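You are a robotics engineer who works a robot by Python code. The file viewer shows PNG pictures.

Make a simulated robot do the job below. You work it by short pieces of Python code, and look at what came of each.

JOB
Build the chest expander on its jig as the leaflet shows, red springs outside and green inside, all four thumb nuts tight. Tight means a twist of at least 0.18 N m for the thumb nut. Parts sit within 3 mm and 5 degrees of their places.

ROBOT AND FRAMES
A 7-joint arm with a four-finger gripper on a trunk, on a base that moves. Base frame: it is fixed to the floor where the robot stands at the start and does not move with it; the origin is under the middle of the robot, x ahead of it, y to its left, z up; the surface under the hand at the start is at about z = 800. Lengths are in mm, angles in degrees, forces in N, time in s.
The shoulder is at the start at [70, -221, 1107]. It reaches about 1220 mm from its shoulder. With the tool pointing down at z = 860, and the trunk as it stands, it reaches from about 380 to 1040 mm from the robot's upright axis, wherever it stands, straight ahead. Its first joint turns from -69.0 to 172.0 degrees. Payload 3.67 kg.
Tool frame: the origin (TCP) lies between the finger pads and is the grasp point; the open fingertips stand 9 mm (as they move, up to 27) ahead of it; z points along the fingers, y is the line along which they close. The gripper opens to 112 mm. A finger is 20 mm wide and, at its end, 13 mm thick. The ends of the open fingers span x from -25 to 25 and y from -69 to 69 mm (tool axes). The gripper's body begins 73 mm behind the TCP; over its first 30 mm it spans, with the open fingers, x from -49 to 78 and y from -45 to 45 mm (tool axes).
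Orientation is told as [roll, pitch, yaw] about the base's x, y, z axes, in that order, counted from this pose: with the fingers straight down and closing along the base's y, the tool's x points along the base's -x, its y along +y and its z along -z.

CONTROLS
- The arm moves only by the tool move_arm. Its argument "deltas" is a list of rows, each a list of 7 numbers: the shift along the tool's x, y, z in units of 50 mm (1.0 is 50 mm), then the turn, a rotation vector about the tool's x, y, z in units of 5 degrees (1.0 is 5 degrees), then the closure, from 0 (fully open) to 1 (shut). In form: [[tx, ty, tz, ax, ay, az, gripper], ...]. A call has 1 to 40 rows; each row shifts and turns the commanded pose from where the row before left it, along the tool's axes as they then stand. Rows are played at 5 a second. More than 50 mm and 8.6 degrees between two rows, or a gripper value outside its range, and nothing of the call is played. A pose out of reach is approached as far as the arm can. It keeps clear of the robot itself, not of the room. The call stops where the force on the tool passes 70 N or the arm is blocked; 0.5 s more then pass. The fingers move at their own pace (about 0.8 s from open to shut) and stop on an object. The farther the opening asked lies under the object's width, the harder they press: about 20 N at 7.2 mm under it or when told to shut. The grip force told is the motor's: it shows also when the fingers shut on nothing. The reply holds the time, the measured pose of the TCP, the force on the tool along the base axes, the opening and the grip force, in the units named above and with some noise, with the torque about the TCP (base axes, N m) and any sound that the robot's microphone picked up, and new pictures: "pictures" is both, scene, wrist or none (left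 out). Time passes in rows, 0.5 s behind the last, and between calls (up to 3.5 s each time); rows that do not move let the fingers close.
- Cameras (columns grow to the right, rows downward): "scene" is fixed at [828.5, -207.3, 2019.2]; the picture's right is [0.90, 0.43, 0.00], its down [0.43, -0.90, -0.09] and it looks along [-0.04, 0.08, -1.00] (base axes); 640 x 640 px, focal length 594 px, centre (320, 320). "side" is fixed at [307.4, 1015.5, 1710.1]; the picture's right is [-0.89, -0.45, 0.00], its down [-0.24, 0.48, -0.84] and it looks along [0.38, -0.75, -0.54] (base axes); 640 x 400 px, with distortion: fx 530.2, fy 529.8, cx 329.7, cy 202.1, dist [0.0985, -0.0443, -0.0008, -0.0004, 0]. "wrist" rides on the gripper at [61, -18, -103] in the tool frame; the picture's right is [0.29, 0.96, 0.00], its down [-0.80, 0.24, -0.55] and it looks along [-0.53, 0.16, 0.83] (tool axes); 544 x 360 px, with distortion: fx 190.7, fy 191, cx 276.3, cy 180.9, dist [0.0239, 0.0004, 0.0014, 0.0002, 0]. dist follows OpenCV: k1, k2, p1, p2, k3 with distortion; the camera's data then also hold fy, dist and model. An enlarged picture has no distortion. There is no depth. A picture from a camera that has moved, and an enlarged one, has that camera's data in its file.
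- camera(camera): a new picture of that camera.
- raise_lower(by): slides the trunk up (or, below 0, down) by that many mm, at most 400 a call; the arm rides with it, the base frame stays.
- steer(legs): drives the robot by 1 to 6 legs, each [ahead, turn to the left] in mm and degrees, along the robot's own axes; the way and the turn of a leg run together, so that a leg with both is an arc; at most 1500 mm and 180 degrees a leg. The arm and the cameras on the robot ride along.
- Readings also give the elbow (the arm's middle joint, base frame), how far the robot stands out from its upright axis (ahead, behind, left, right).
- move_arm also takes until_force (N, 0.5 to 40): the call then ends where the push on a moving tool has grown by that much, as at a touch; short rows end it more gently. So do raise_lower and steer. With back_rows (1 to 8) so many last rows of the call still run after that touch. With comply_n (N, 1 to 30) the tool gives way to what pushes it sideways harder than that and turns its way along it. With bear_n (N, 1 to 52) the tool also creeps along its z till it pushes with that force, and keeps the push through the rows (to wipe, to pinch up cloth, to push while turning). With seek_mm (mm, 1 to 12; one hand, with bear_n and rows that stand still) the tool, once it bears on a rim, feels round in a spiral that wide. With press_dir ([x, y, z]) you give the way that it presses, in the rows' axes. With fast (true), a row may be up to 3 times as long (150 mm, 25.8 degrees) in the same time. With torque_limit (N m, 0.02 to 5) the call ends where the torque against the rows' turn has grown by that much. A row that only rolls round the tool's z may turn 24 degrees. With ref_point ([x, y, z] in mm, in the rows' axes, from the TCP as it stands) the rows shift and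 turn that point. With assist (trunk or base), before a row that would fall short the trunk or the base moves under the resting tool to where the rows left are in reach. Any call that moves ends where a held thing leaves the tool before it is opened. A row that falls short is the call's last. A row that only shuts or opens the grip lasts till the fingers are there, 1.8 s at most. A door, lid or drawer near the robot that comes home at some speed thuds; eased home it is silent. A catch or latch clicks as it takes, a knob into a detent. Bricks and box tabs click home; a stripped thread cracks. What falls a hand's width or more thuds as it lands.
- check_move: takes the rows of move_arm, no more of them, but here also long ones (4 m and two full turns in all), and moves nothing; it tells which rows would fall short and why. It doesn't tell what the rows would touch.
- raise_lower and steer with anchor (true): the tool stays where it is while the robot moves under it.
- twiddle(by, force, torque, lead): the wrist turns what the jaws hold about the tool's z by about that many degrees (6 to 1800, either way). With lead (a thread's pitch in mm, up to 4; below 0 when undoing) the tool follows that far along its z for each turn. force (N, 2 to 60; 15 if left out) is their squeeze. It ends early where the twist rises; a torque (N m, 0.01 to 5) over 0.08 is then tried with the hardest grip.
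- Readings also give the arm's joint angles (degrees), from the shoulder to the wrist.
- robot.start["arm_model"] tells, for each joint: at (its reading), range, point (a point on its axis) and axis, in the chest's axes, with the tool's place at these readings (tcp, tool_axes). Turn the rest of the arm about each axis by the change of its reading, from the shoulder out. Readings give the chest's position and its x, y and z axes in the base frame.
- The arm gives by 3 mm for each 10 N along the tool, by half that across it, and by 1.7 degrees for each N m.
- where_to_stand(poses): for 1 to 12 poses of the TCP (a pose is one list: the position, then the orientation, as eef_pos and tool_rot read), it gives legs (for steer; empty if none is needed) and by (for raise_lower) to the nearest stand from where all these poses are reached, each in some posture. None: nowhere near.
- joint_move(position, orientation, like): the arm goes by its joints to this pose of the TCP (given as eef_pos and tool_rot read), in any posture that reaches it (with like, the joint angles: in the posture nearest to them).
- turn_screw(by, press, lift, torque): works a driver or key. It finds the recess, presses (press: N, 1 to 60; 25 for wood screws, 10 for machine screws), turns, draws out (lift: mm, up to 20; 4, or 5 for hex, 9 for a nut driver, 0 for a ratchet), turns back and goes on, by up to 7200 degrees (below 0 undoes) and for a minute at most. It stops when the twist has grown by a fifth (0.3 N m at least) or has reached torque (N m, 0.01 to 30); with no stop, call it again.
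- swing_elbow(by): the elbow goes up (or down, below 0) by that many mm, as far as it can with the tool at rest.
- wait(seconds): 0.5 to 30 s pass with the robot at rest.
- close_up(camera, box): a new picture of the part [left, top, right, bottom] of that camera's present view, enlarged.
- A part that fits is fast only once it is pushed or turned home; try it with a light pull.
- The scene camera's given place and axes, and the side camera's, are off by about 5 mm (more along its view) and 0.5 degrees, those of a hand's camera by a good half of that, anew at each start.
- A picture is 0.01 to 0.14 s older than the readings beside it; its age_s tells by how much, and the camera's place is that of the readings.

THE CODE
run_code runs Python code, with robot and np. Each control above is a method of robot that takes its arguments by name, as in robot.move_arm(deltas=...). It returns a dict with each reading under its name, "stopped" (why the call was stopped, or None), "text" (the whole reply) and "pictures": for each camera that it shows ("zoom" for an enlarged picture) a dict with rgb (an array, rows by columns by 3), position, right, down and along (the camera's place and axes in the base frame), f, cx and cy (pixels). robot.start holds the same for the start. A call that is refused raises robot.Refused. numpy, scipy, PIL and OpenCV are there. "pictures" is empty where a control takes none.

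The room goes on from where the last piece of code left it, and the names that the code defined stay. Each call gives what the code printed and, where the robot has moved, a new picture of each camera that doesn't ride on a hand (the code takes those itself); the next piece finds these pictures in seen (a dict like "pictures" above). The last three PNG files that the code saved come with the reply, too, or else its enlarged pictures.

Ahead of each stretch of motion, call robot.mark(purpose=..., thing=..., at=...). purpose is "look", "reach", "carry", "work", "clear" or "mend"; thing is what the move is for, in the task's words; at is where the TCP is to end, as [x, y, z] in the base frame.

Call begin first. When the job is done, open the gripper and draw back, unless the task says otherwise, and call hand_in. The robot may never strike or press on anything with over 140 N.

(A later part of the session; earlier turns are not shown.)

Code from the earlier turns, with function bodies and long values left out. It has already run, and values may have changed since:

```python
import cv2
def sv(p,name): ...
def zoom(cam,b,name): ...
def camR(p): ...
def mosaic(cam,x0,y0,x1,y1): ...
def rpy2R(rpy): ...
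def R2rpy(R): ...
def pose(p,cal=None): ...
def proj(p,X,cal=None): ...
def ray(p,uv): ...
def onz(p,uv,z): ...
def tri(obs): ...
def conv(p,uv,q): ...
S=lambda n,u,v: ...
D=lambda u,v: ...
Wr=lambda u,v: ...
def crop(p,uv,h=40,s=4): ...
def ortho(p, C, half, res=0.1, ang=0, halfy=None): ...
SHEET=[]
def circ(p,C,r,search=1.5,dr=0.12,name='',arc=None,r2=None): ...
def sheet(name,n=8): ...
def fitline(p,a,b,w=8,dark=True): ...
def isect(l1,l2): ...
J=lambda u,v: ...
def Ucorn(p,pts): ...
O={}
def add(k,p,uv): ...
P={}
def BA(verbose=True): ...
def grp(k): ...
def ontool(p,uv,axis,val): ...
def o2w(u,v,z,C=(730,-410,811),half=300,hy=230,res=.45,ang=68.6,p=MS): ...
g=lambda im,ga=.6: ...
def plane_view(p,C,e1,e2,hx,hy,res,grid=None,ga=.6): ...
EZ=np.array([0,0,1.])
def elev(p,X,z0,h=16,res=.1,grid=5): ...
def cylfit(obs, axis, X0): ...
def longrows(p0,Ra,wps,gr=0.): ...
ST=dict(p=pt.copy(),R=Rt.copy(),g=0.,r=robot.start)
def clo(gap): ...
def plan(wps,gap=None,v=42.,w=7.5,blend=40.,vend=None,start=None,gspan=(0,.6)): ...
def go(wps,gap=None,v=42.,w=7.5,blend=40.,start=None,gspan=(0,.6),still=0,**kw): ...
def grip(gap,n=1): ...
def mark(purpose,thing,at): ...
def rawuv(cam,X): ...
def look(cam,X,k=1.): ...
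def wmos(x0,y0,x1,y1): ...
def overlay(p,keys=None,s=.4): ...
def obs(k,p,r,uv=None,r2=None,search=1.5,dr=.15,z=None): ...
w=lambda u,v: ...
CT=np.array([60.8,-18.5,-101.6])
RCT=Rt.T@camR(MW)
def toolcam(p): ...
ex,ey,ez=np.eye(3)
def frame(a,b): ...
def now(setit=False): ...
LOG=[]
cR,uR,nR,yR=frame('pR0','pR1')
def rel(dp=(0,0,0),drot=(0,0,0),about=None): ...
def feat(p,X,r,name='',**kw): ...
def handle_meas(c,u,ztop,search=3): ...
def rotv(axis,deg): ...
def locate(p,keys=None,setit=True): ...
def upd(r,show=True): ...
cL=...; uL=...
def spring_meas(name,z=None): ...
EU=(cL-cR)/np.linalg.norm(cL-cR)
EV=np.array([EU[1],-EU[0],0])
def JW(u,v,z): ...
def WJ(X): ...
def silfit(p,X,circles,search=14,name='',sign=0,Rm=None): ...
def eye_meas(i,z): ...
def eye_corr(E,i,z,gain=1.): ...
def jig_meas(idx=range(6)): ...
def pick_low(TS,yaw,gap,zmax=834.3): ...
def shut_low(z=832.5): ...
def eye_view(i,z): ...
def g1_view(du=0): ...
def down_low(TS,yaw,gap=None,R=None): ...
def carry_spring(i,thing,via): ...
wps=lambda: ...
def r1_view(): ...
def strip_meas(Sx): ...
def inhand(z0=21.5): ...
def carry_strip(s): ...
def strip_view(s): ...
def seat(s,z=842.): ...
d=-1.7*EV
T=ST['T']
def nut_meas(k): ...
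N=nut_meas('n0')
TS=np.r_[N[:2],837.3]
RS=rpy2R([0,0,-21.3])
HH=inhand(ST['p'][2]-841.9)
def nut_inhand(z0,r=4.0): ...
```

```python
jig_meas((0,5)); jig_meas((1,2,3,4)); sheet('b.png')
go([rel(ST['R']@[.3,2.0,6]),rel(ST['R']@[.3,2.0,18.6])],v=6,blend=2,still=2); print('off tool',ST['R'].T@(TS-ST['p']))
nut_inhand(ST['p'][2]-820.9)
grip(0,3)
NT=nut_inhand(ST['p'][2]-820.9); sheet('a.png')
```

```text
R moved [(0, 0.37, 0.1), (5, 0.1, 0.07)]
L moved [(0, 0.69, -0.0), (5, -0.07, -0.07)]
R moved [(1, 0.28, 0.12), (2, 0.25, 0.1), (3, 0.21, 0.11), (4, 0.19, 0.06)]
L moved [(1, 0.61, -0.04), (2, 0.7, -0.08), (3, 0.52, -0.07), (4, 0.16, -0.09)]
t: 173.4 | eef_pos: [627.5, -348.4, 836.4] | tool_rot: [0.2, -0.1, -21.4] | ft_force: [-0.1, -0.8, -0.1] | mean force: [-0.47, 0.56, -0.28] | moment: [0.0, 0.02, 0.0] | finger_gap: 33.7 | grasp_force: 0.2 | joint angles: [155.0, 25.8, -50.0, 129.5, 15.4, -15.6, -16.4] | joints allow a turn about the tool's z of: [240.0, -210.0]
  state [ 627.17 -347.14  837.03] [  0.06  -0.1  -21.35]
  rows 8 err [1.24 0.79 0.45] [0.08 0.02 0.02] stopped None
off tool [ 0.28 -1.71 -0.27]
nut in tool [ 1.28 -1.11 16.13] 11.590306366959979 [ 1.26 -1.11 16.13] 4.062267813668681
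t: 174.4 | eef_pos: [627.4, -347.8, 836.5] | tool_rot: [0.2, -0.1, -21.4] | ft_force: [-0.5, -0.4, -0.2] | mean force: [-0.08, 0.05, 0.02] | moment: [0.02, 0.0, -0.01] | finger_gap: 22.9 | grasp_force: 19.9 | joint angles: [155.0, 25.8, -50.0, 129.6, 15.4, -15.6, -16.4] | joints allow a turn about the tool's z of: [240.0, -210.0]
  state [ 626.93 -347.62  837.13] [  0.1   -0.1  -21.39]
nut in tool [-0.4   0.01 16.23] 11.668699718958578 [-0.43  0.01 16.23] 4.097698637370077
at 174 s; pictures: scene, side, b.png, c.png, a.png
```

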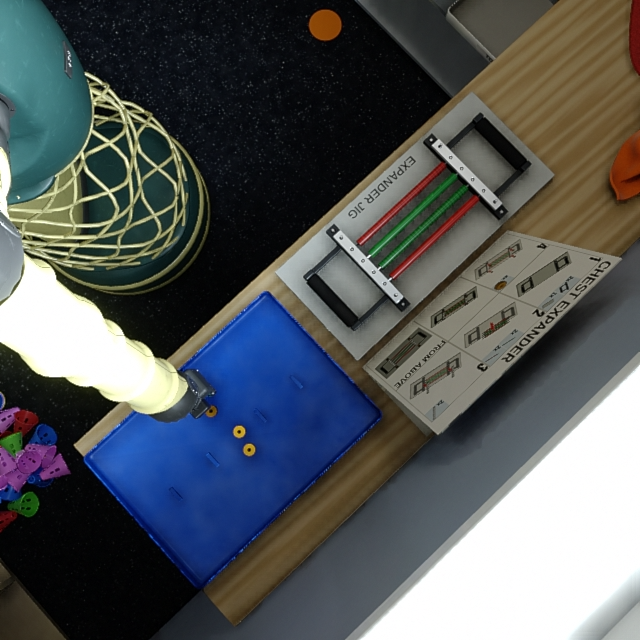

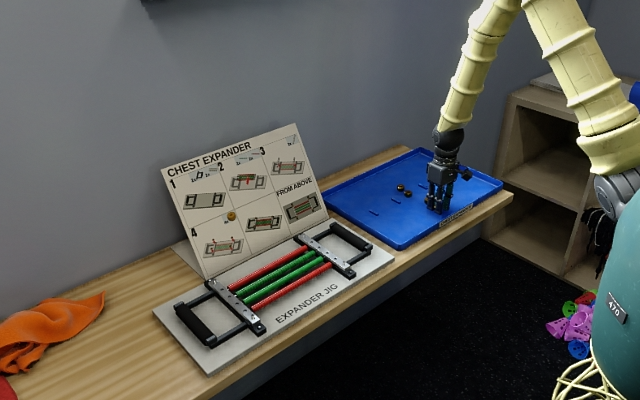

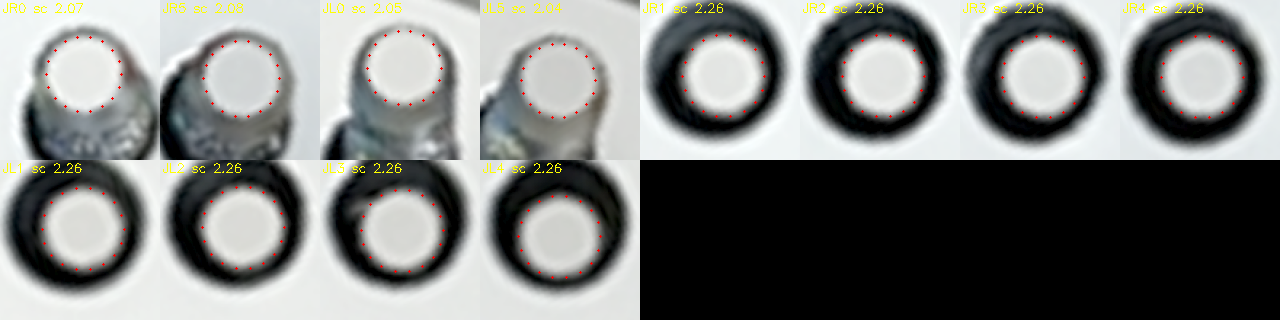

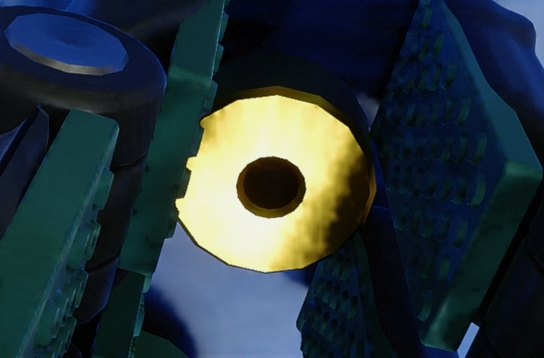

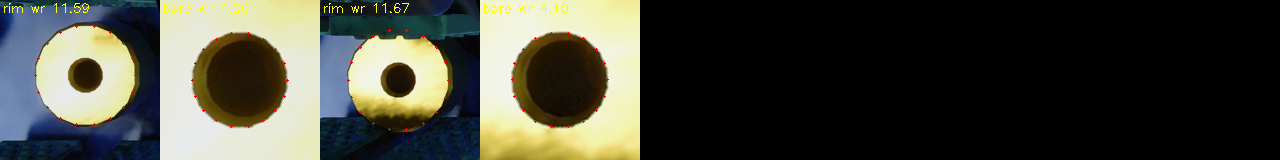

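```python
def carry_nut(k,yaw,via=[]):
    RP=rpy2R([0,0,yaw]); TP=np.r_[P[k][:2],P[k][2]+NT[2]+17.1]
    mark('carry','thumb nut',TP)
    wps=[rel([0,0,68])]+via+[(TP+[0,0,28],RP),(TP+[0,0,6],None)]
    c=robot.check_move(deltas=plan(wps,blend=25,v=38,w=8.2)[0])['text']; print(c); assert 'every row' in c
    go(wps,blend=25,v=38,w=8.2,still=4); return TP
def nut_check(k):
    global NT
    s=k[1]; ks=[f'J{s}{i}' for i in ((1,2) if k[2]=='0' else (4,3))]+[f'p{s}{0 if k[2]=="0" else 1}']; vs=[]; used=[]
    for q in ks:
        uv=rawuv('wrist',P[q])
        if not(10<uv[0]<534 and 10<uv[1]<230): continue
        w_=look('wrist',P[q]); obs(q,w_,2.1 if q[0]=='J' else 2.5,search=2,dr=.06); vs.append(w_); used.append(q)
        d=onz(w_,O[q][-1][1],P[q][2])-P[q]; print(q,'wrist sees offset',d[:2])
    NT=nut_inhand(NT[2]); X=ST['p']+ST['R']@NT; Xc=LOG[-1][3]+ST['R']@NT
    print('nut by state',(X-P[k]),'by cam pose',Xc-P[k])
    b=look('side',X); a=look('scene',X)
    sv(np.hstack([plane_view(b,P[k],*( (lambda d:(np.array([d[1],-d[0],0])/np.linalg.norm(d[:2]),EZ))(P[k]-pose(b)[0])),25,35,.1,5,.7),plane_view(a,np.r_[P[k][:2],X[2]],ex,ey,25,35,.1,5,.7)]),'b.png'); sheet('a.png')
    sv(g(look('wrist',X,3)['rgb'],.8),'c.png')
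TP=carry_nut('JR0',115); nut_check('JR0')
```

```text
every row is in reach
t: 179.5 | eef_pos: [751.2, 56.3, 892.1] | tool_rot: [0.1, 0.0, 114.9] | ft_force: [-0.4, 0.2, -0.1] | mean force: [0.13, -0.09, -0.66] | moment: [0.01, 0.01, -0.02] | finger_gap: 22.9 | grasp_force: 19.8 | joint angles: [145.6, 18.2, -1.2, 113.2, -26.4, -33.7, -72.4] | joints allow a turn about the tool's z of: [180.0, -130.0]
  state [751.21  55.92 892.91] [  0.07   0.02 114.93]
  rows 25 err [-0.82 -0.59  0.88] [-0.05  0.05 -0.07] stopped None
JR1 wrist sees offset [ 0.36 -0.15]
JR2 wrist sees offset [ 0.49 -0.24]
pR0 wrist sees offset [2.08 2.01]
nut in tool [-0.39  0.02 16.23] 11.653790692367028 [-0.39  0.01 16.23] 4.113046199940946
nut by state [-1.01 -0.26 23.98] by cam pose [-0.98 -0.24 23.9 ]
at 180 s; pictures: scene, side, b.png, a.png, c.png
```

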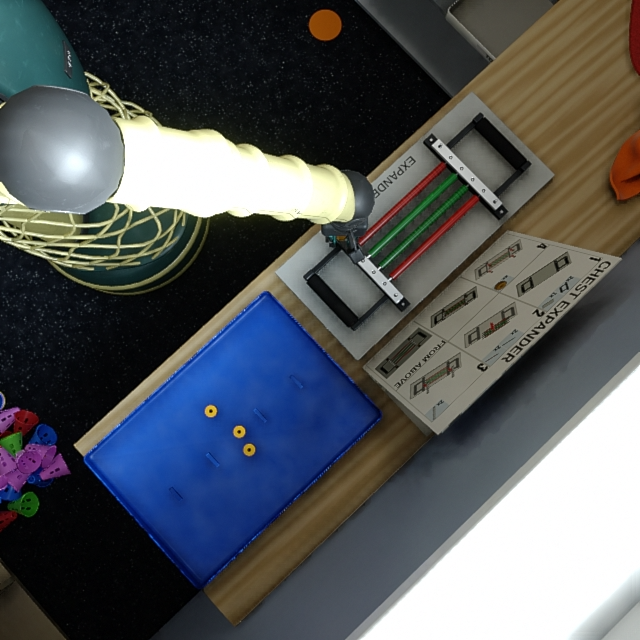

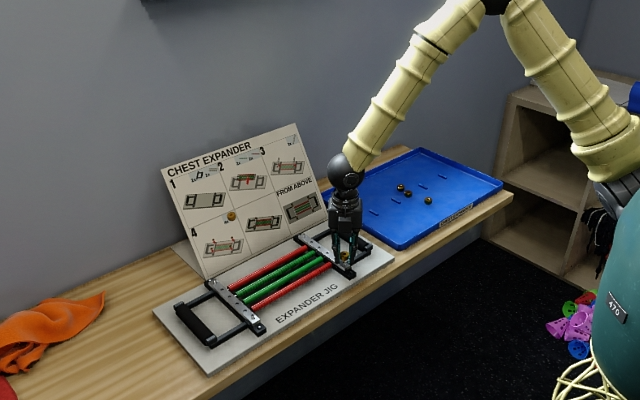

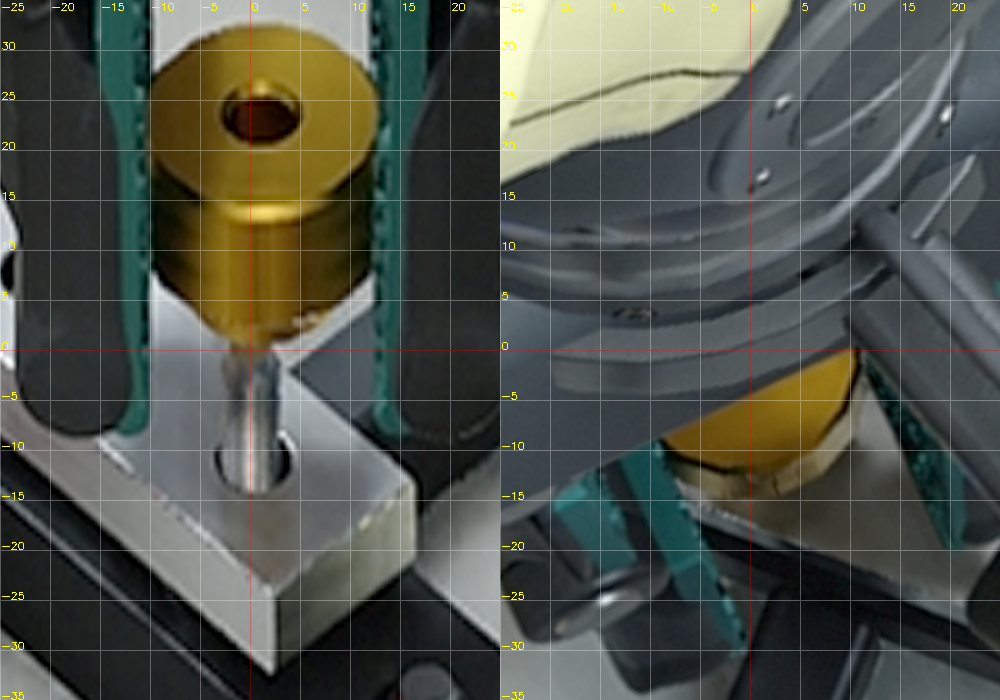

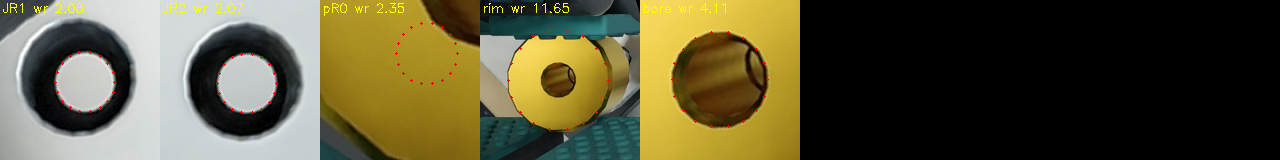

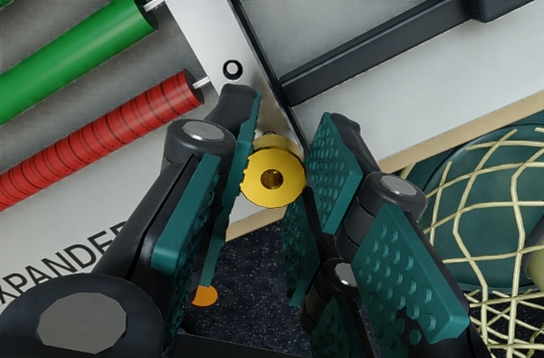

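```python
d=np.array([1.1,.1,0])
go([rel(d+[0,0,-2]),rel(d+[0,0,-13])],v=2,blend=1,until_force=4)
nut_check('JR0')
```

```text
t: 181.5 | eef_pos: [753.1, 56.3, 882.9] | tool_rot: [0.2, 0.0, 114.9] | ft_force: [-1.0, -1.0, -0.1] | moment: [-0.02, 0.0, 0.03] | finger_gap: 22.9 | grasp_force: 20.4 | joint angles: [144.7, 18.2, -1.2, 112.9, -26.6, -33.2, -72.4] | joints allow a turn about the tool's z of: [190.0, -130.0] | stopped in row 7: the force on the tool changed by as much as was asked; the commanded pose now lies on the row's line, as far along as the tool got
  state [753.11  56.02 883.91] [  0.14   0.07 114.94]
  rows 9 err [ 0.8 -0.   4. ] [-0.08  0.04  0.01] stopped stopped in row 7: the force on the tool changed by as much as was asked; the commanded pose now lies on the row's line, as far along as the tool got
JR1 wrist sees offset [ 0.27 -0.36]
JR2 wrist sees offset [ 0.27 -0.36]
pR0 wrist sees offset [-0.51  1.26]
nut in tool [-0.39  0.02 16.23] 11.6541364684092 [-0.4   0.02 16.23] 4.106269139458458
nut by state [ 0.87 -0.18 14.99] by cam pose [ 0.91 -0.07 15.1 ]
at 181 s; pictures: scene, side, b.png, a.png, c.png
```

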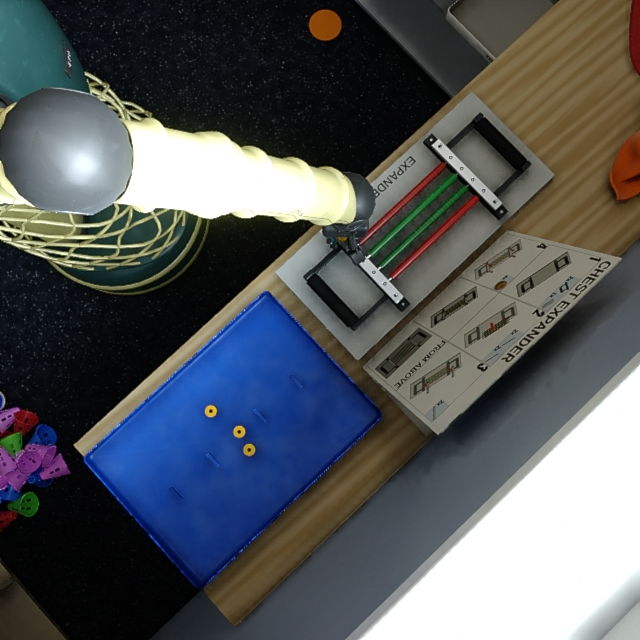

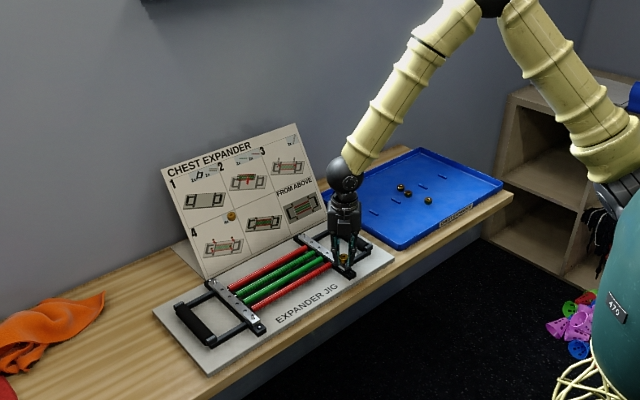

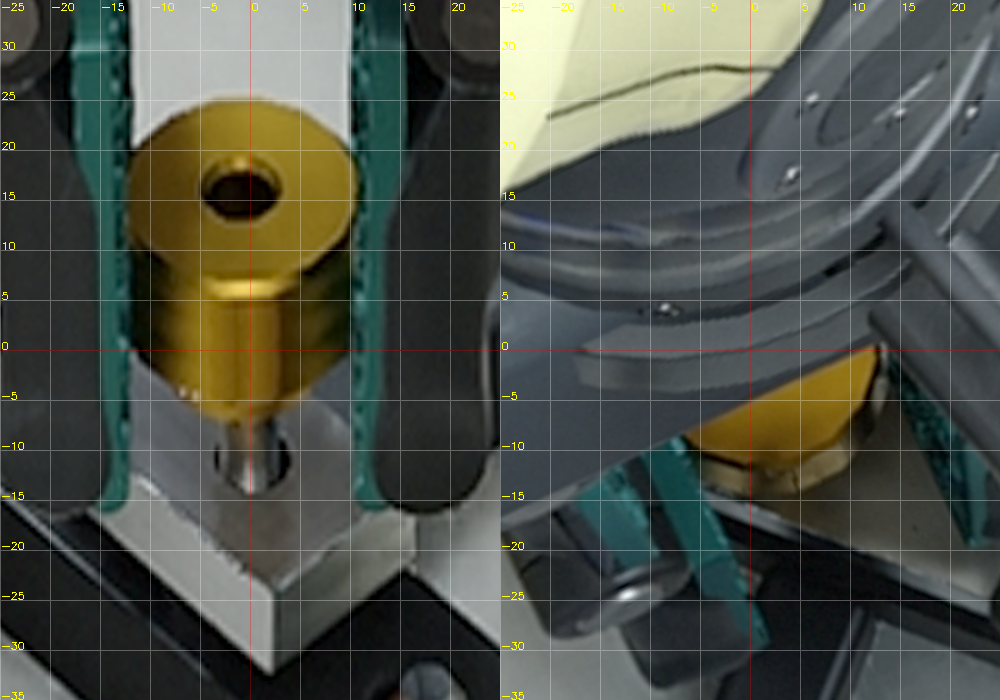

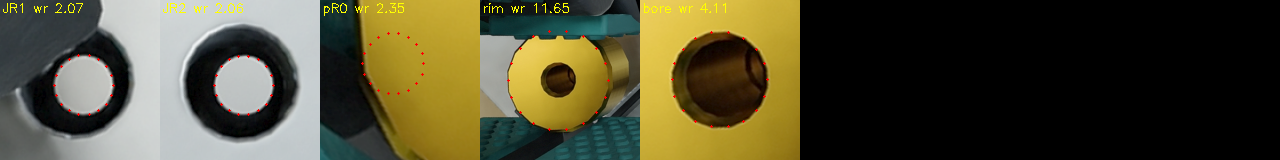

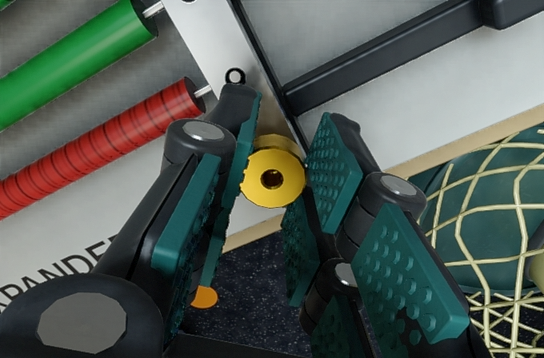

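```python
mark('work','thumb nut',TP-[0,0,10.8])
dt=ST['R'].T@np.array([-.65,-.25,0])/50
r=upd(robot.move_arm(deltas=[[float(dt[0]),float(dt[1]),0,0,0,0,1.],[0,0,0,0,0,0,1.],[0,0,0,0,0,0,1.]]+[[0,0,0,0,0,3.6,1.]]*10,bear_n=4,torque_limit=.25))
def nut_side(k,name='b.png'):
    b=look('side',P[k]+[0,0,10]); d=P[k]-pose(b)[0]; e=np.array([d[1],-d[0],0])/np.linalg.norm(d[:2])
    sv(plane_view(b,P[k],e,EZ,40,30,.1,5,.7),name)
nut_side('JR0'); nut_inhand(NT[2]); sheet('a.png')
```

```text
t: 184.9 | eef_pos: [752.2, 57.0, 877.2] | tool_rot: [0.2, 0.0, -64.9] | ft_force: [-1.9, -0.5, 1.5] | moment: [0.0, 0.06, 0.01] | finger_gap: 22.9 | grasp_force: 19.7 | joint angles: [137.1, -12.4, -24.9, 113.2, 44.6, -37.8, 47.4] | joints allow a turn about the tool's z of: [20.0, -310.0]
  state [752.87  56.51 877.79] [  0.18   0.06 -64.91]
nut in tool [-0.32  0.06 16.23] 11.64352974760817 [-0.35  0.07 16.23] 4.09942394441941
at 185 s; pictures: scene, side, b.png, c.png, a.png
```

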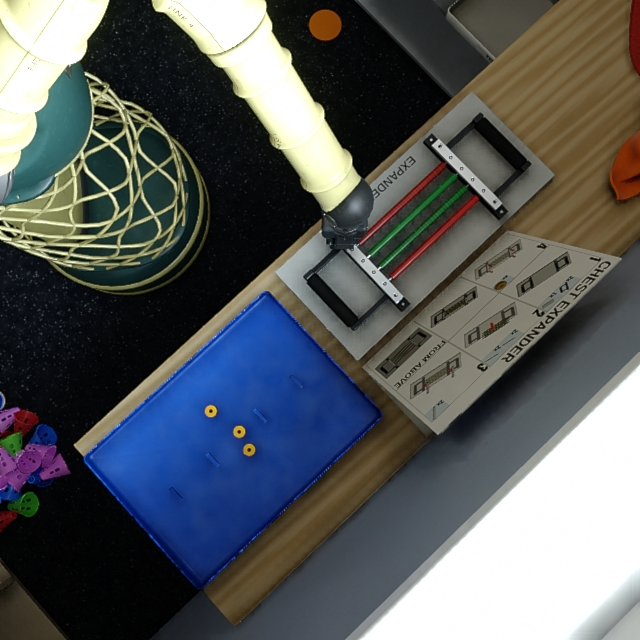

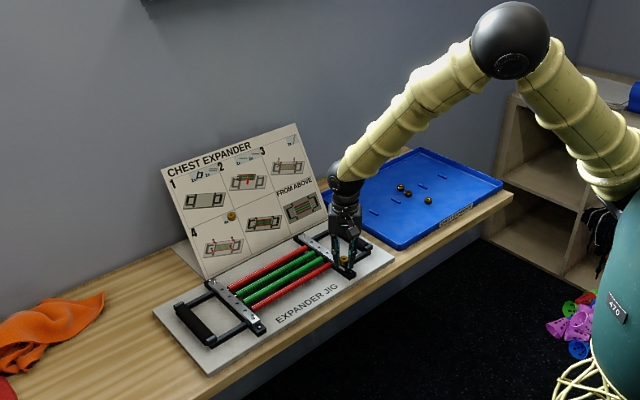

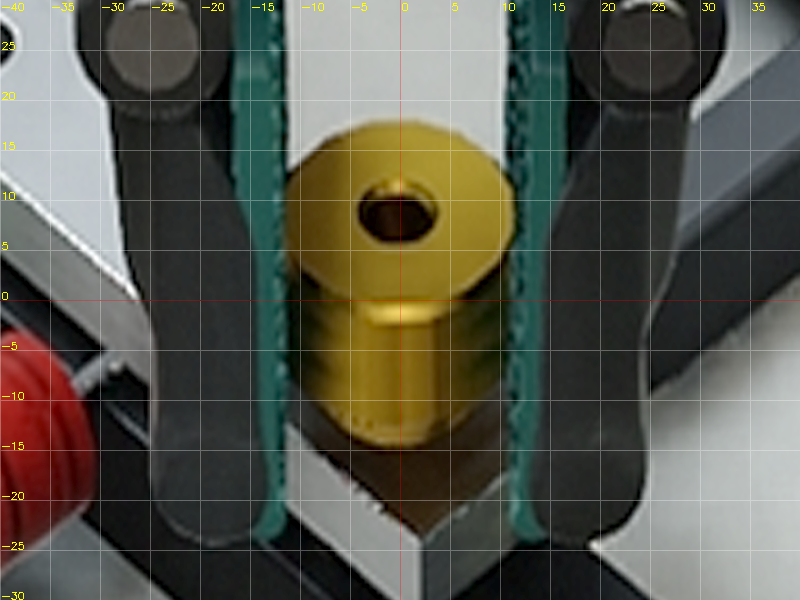

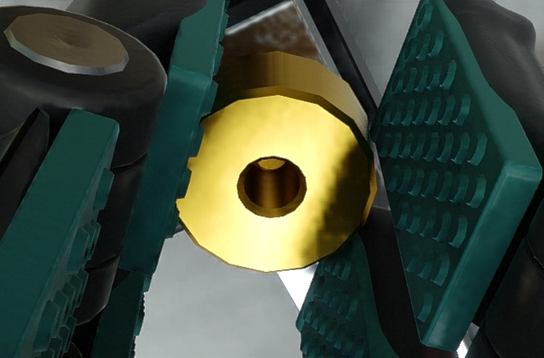

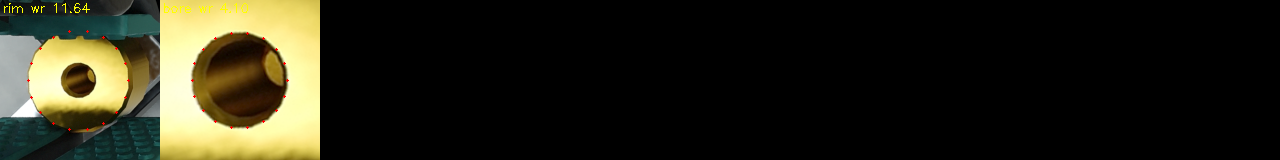

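```python
r=upd(robot.twiddle(by=1260,force=15,torque=.27,lead=1.))
nut_side('JR0'); nut_inhand(ST['p'][2]-859); sheet('a.png')
```

```text
t: 239.7 | eef_pos: [752.2, 56.3, 872.7] | tool_rot: [0.4, -0.2, 127.2] | ft_force: [-0.2, 0.0, 0.7] | mean force: [-0.38, 0.41, -0.17] | moment: [-0.01, -0.01, 0.01] | finger_gap: 35.4 | grasp_force: 0.2 | joint angles: [143.0, 29.2, 7.4, 113.0, -46.9, -39.5, -68.2] | fingers rolled: 942.0 | strokes: 9 | stopped: the twist at the wrist rose to the torque asked for
  state [752.39  56.23 873.41] [  0.36  -0.17 127.24]
nut in tool [-0.53  0.11 14.41] 11.554399997113826 [-0.54  0.15 14.41] 4.090661917316459
at 240 s; pictures: scene, side, b.png, c.png, a.png
```

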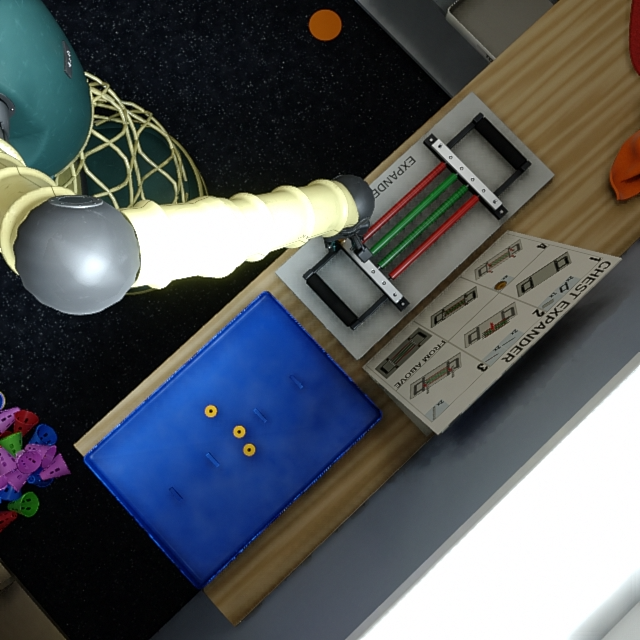

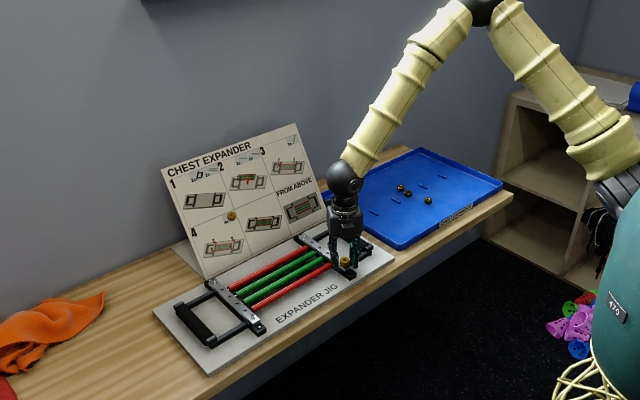

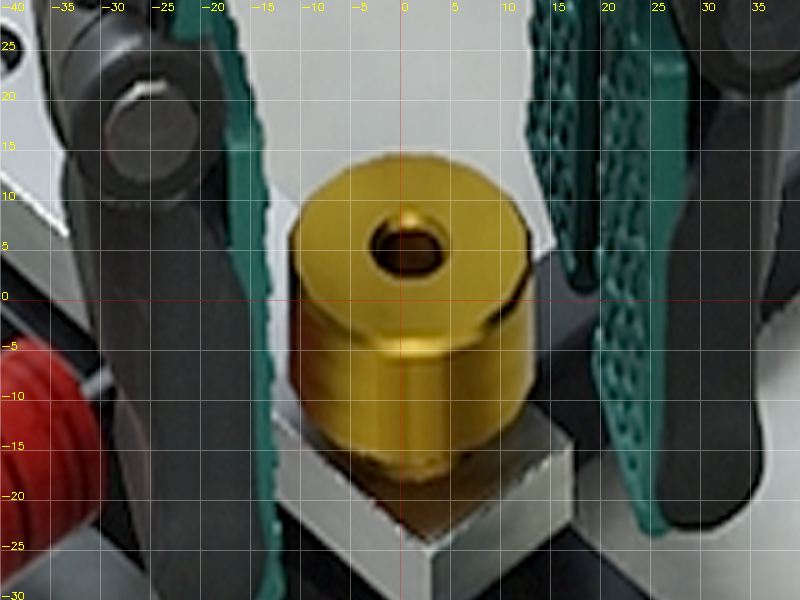

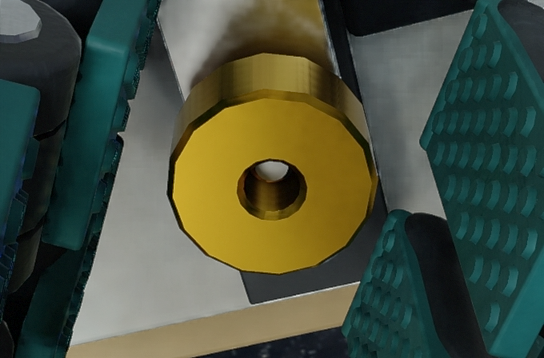

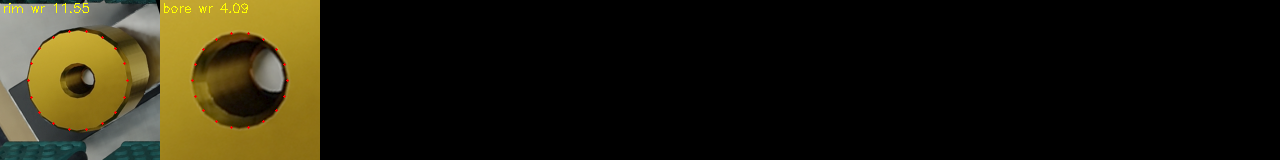

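```python
ST['g']=clo(35.4)
def to_nut(k,yaw):
    global TS
    N=nut_meas(k); TS=np.r_[N[:2],837.3]; RS=rpy2R([0,0,yaw])
    wps=[rel([0,0,36]),(TS+[0,0,62],RS),(TS+[0,0,21],None)]
    c=robot.check_move(deltas=plan(wps,blend=17)[0])['text']; print(c); assert 'every row' in c
    mark('reach','thumb nut',TS); go(wps,blend=17,still=3)
    print('off tool',ST['R'].T@(TS-ST['p']))
    return nut_inhand(ST['p'][2]-820.9)
def nut_seat(k,name='b.png'):
    X=P[k]+[0,0,6]; a=look('scene',X); b=look('side',X); fa=feat(a,X,11.6,k,search=2,dr=.03); fb=feat(b,onz(*fa,X[2]),11.6,k,search=2,dr=.03); Y,e=tri([fa,fb]); print(k,'nut top',Y,Y-P[k],e)
    nut_side(k,name)
def pick_nut(n):
    global NT
    assert np.hypot(n[0],n[1])<5
    dz=ST['p'][2]-837.0
    go([rel(ST['R']@[n[0]*.7,n[1]*.7,5]),rel(ST['R']@[n[0]*.7,n[1]*.7,dz])],v=6,blend=2,still=1)
    n=nut_inhand(ST['p'][2]-820.9); assert abs(n[0])<2.5 and abs(n[1])<3
    grip(0,3); assert 22<ST['r']['finger_gap']<24
    NT=nut_inhand(ST['p'][2]-820.9); assert np.hypot(NT[0],NT[1])<1.2
n=to_nut('n1',100); nut_seat('JR0'); jig_meas((1,2,3,4,5)); 
a=look('scene',P['JL0']); o=P['JL0'].copy(); P['JL0']=obs('JL0',a,2.07,search=1,dr=.06); print(P['JL0']-o); sheet('a.png')
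```

```text
n1 [ 666.13 -373.31  820.9 ] [-0.06 -0.04]
every row is in reach
t: 243.4 | eef_pos: [663.3, -373.2, 859.6] | tool_rot: [-0.5, 0.2, 99.9] | ft_force: [-0.6, -0.1, -0.4] | mean force: [0.25, 0.01, -0.38] | moment: [0.01, -0.05, 0.02] | finger_gap: 35.4 | grasp_force: 0.0 | joint angles: [163.4, 31.4, -49.5, 124.2, -16.9, -21.5, -108.7] | joints allow a turn about the tool's z of: [360.0, -80.0]
  state [ 663.13 -372.94  859.82] [-0.43  0.23 99.87]
  rows 17 err [-3.    0.36  1.52] [-0.16 -0.46 -0.13] stopped None
off tool [ 0.78 -2.72 22.54]
nut in tool [ 0.87 -2.29 38.92] 11.630787467604165 [ 0.89 -2.3  38.92] 4.099242359700208
JR0 nut top [750.6   57.05 858.91] [-1.43  0.54  6.22] [0.02, 0.02]
R moved [(1, -0.29, -0.56), (2, -0.06, -0.38), (3, -0.32, -0.39), (4, -0.66, -0.27), (5, 0.11, -1.51)]
L moved [(1, 0.03, -0.09), (2, 0.0, -0.09), (3, 0.01, -0.1), (4, -0.04, -0.09), (5, -0.04, -0.08)]
[-0.06  0.05  0.  ]
at 243 s; pictures: scene, side, c.png, b.png, a.png
```

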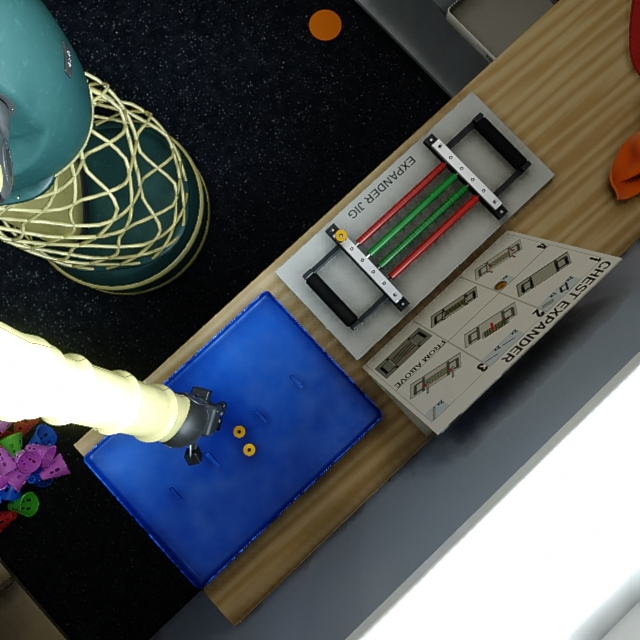

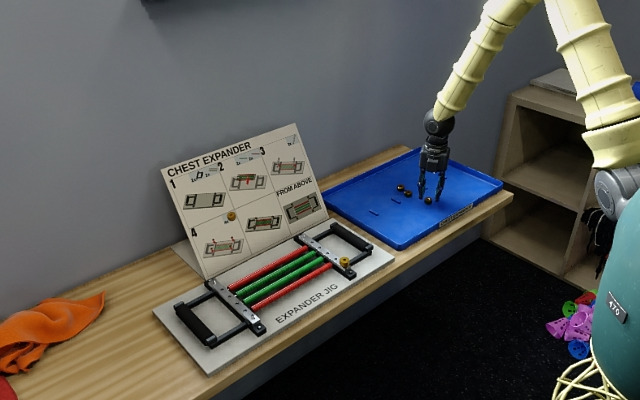

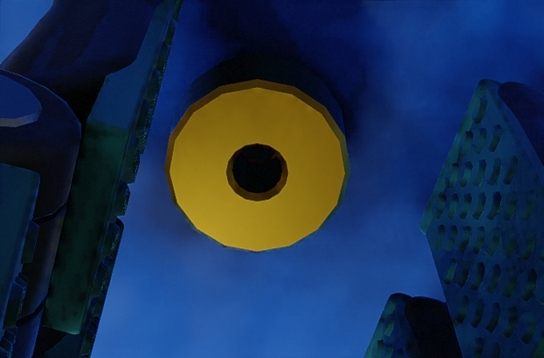

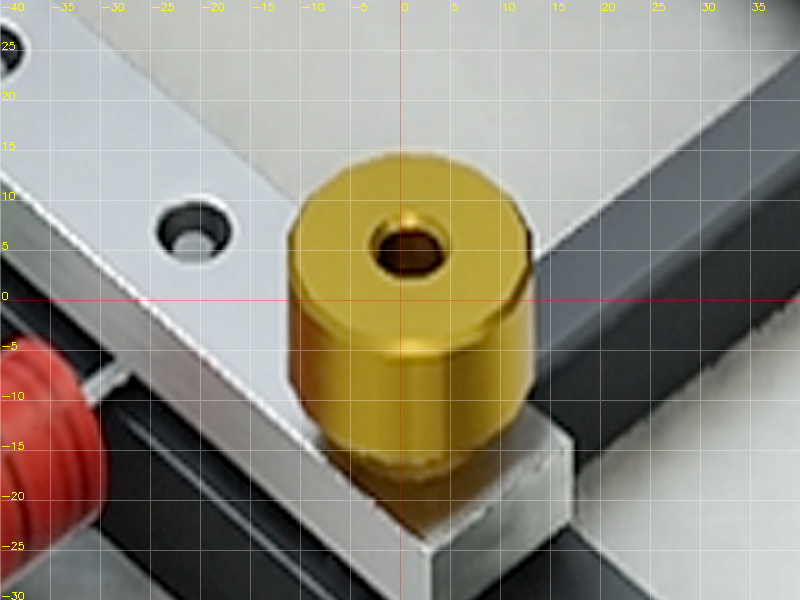

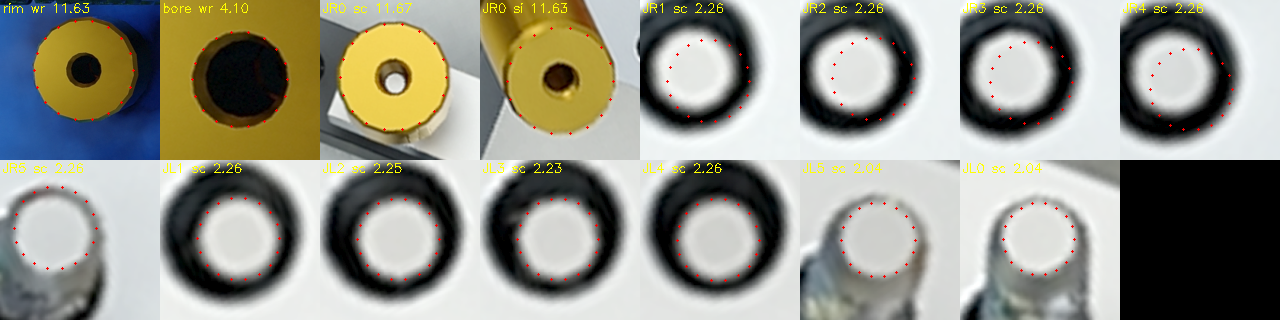

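```python
def jig_meas(d):
    for s,c,u in (('R',cR,uR),('L',cL,uL)):
        a=look('scene',c); o=[]
        for i in d[s]:
            k=f'J{s}{i}'; old=P[k].copy(); O[k]=[]
            if 0<i<5:
                im=ortho(a,P[k],4,.1).mean(2); m=(im>(im.max()+im.min())/2).astype(np.uint8); nn,lab,stt,cen=cv2.connectedComponentsWithStats(m); j=lab[40,40]
                if j>0 and 1100<stt[j,4]<2200: P[k]=P[k]+[(cen[j][0]+.5)*.1-4,4-(cen[j][1]+.5)*.1,0]
                else: print('no fit',k)
            else: P[k]=obs(k,a,2.05,search=1.75,dr=.03)
            e=P[k]-old; o.append((i,round(float(e@EU),2),round(float(e@EV),2)))
        print(s,'moved',o); print('  ',[WJ(P[f'J{s}{i}'])[:2].round(2).tolist() for i in d[s]])
SHEET.clear(); jig_meas(dict(R=(1,2,3,4,5),L=range(6)))
pick_nut(n)
TP=carry_nut('JL0',128); nut_check('JL0')
```

```text
R moved [(1, 0.29, -1.01), (2, -0.0, -1.17), (3, 0.19, -1.16), (4, 0.46, -1.29), (5, -0.4, -0.04)]
   [[-139.66, -48.94], [-139.66, -16.91], [-139.69, 15.17], [-139.7, 47.18], [-139.73, 79.22]]
L moved [(0, 0.02, -0.02), (1, 0.04, -0.02), (2, 0.01, -0.01), (3, -0.01, -0.03), (4, 0.01, 0.02), (5, 0.0, -0.0)]
   [[140.71, -80.39], [140.82, -48.37], [140.84, -16.35], [140.86, 15.72], [140.88, 47.74], [140.81, 79.79]]
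t: 245.0 | eef_pos: [665.6, -373.0, 834.8] | tool_rot: [-0.3, 0.2, 99.9] | ft_force: [0.5, -1.4, 0.7] | moment: [-0.02, 0.03, -0.01] | finger_gap: 35.4 | grasp_force: 0.0 | joint angles: [161.0, 33.3, -48.7, 123.7, -17.4, -19.3, -108.3] | joints allow a turn about the tool's z of: [360.0, -80.0]
  state [ 665.36 -373.29  836.17] [-0.36  0.23 99.9 ]
  rows 7 err [ 0.36  0.05 -0.85] [-0.    0.07  0.03] stopped None
nut in tool [-0.34 -0.55 15.27] 11.660175440759136 [-0.33 -0.54 15.27] 4.101959033330859
t: 246.2 | eef_pos: [665.8, -373.0, 834.6] | tool_rot: [-0.3, 0.2, 99.9] | ft_force: [-0.1, -0.8, -0.9] | mean force: [0.03, 0.19, 0.14] | moment: [-0.03, 0.02, 0.0] | finger_gap: 22.8 | grasp_force: 20.1 | joint angles: [161.0, 33.4, -48.7, 123.6, -17.4, -19.3, -108.3] | joints allow a turn about the tool's z of: [360.0, -80.0]
  state [ 665.59 -373.3   835.95] [-0.36  0.21 99.9 ]
nut in tool [-0.62  0.02 15.05] 11.698014340539807 [-0.62 -0.01 15.05] 4.1124165533430705
every row is in reach
t: 251.7 | eef_pos: [854.2, 318.0, 891.5] | tool_rot: [0.1, -0.2, 128.0] | ft_force: [0.6, 0.0, -1.6] | mean force: [0.08, -0.02, -0.45] | moment: [-0.04, -0.01, 0.0] | finger_gap: 22.8 | grasp_force: 19.8 | joint angles: [127.3, -1.1, 3.7, 77.5, -2.8, -50.0, -91.5] | joints allow a turn about the tool's z of: [120.0, -110.0]
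  state [854.58 317.47 891.62] [  0.1   -0.09 128.05]
  rows 27 err [ 1.53 -0.58  0.78] [0.01 0.13 0.05] stopped None
JL1 wrist sees offset [ 1.2  -2.09]
JL2 wrist sees offset [ 0.99 -2.02]
pL0 wrist sees offset [-0.75 -0.71]
nut in tool [-0.56  0.05 15.05] 11.650784517787798 [-0.56 -0.01 15.05] 4.124890579440478
nut by state [ 1.11 -0.17 23.88] by cam pose [ 1.44 -0.34 23.12]
at 252 s; pictures: scene, side, b.png, a.png, c.png
```

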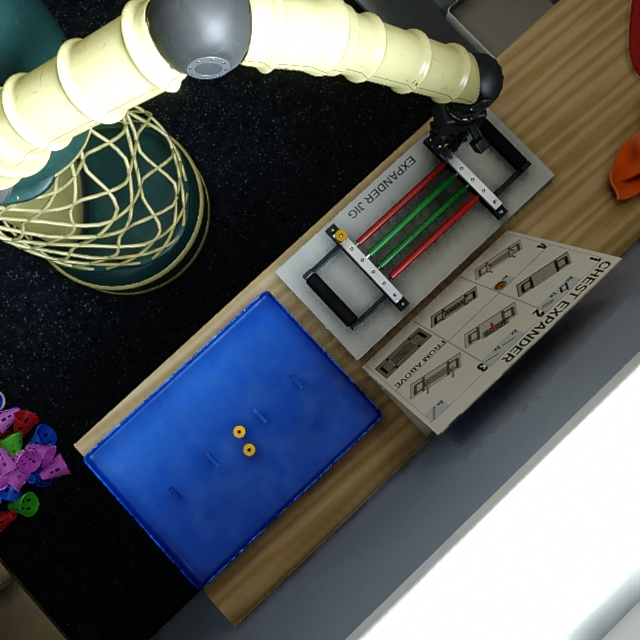

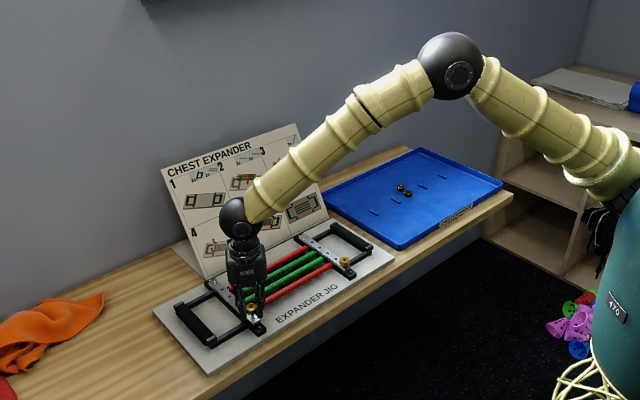

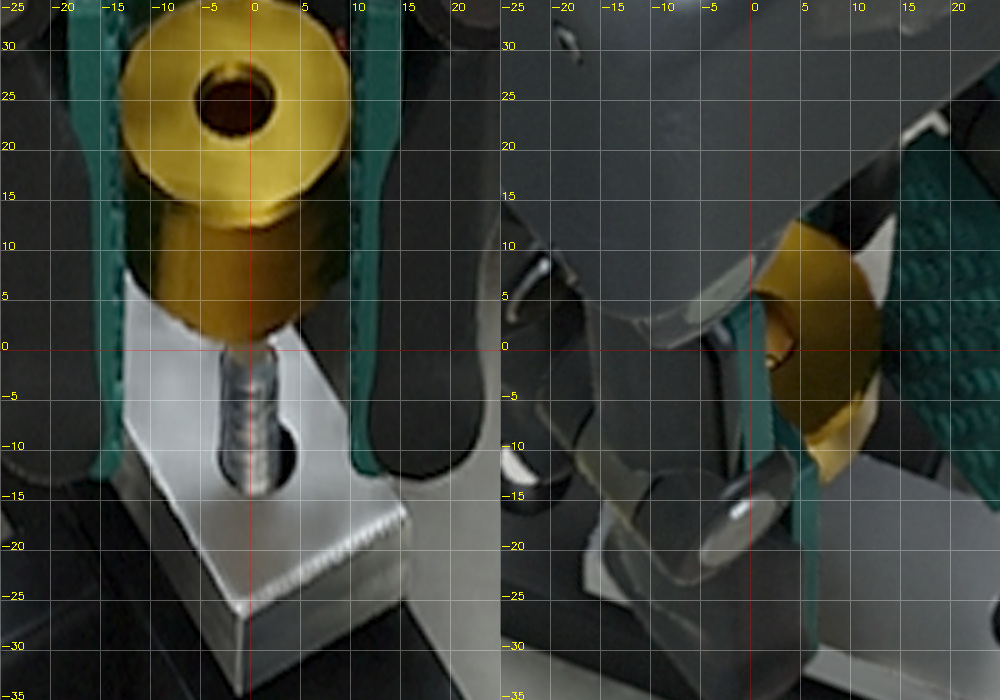

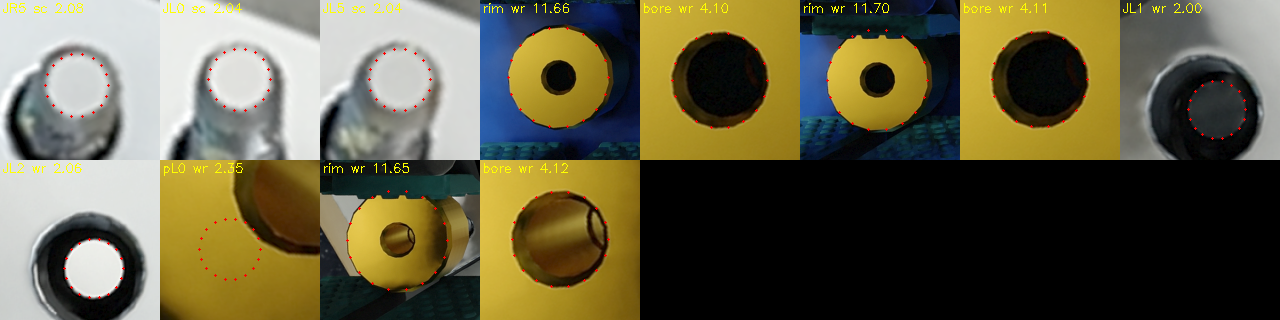

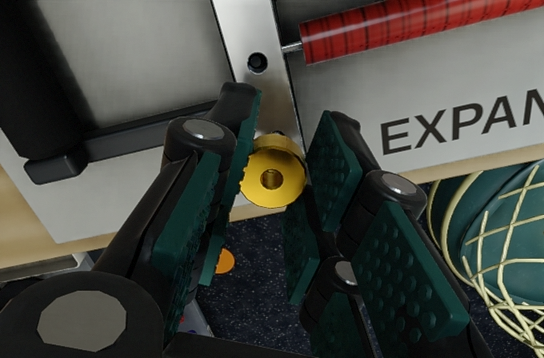

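```python
def nut_check(k):
    global NT
    s=k[1]; ks=[f'J{s}{i}' for i in ((1,2) if k[2]=='0' else (4,3))]+([f'p{s}1'] if k[2]=='5' else []); ds=[]
    NT=nut_inhand(NT[2]); X=ST['p']+ST['R']@NT; Xc=LOG[-1][3]+ST['R']@NT
    for q in ks:
        uv=rawuv('wrist',P[q])
        if not(10<uv[0]<534 and 10<uv[1]<230): continue
        w_=look('wrist',P[q]); f=feat(w_,P[q],2.07 if q[0]=='J' else 2.5,q,search=2.5,dr=.04)
        d=onz(*f,P[q][2])-P[q]; print(q,'-> nut minus stud',(Xc-P[k]-d)[:2]); ds.append(d)
    print('nut by state',(X-P[k]))
    b=look('side',X); a=look('scene',X)
    sv(np.hstack([plane_view(b,P[k],*( (lambda d:(np.array([d[1],-d[0],0])/np.linalg.norm(d[:2]),EZ))(P[k]-pose(b)[0])),25,35,.1,5,.7),plane_view(a,np.r_[P[k][:2],X[2]],ex,ey,25,35,.1,5,.7)]),'b.png'); sheet('a.png')
    sv(g(look('wrist',X,3)['rgb'],.8),'c.png')
d=np.array([-.3,-1.45,0])
go([rel(d+[0,0,-2]),rel(d+[0,0,-17])],v=2,blend=1,until_force=4)
nut_check('JL0')
```

```text
t: 254.1 | eef_pos: [854.2, 317.7, 875.6] | tool_rot: [0.1, -0.2, 128.0] | ft_force: [-0.7, 0.3, 2.6] | moment: [-0.01, -0.05, -0.03] | finger_gap: 22.8 | grasp_force: 20.0 | joint angles: [126.2, -1.0, 3.8, 77.7, -3.0, -48.7, -91.5] | joints allow a turn about the tool's z of: [130.0, -110.0]
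  state [854.14 317.19 875.95] [  0.01  -0.1  128.04]
  rows 11 err [-0.14  1.17  1.33] [ 0.07 -0.06 -0.  ] stopped None
nut in tool [-0.58  0.13 15.05] 11.648929338317174 [-0.57  0.09 15.05] 4.119699401008922
JL1 -> nut minus stud [-1.45 -0.04]
JL2 -> nut minus stud [-0.37  0.42]
nut by state [ 0.61 -0.47  8.21]
at 254 s; pictures: scene, side, b.png, a.png, c.png
```

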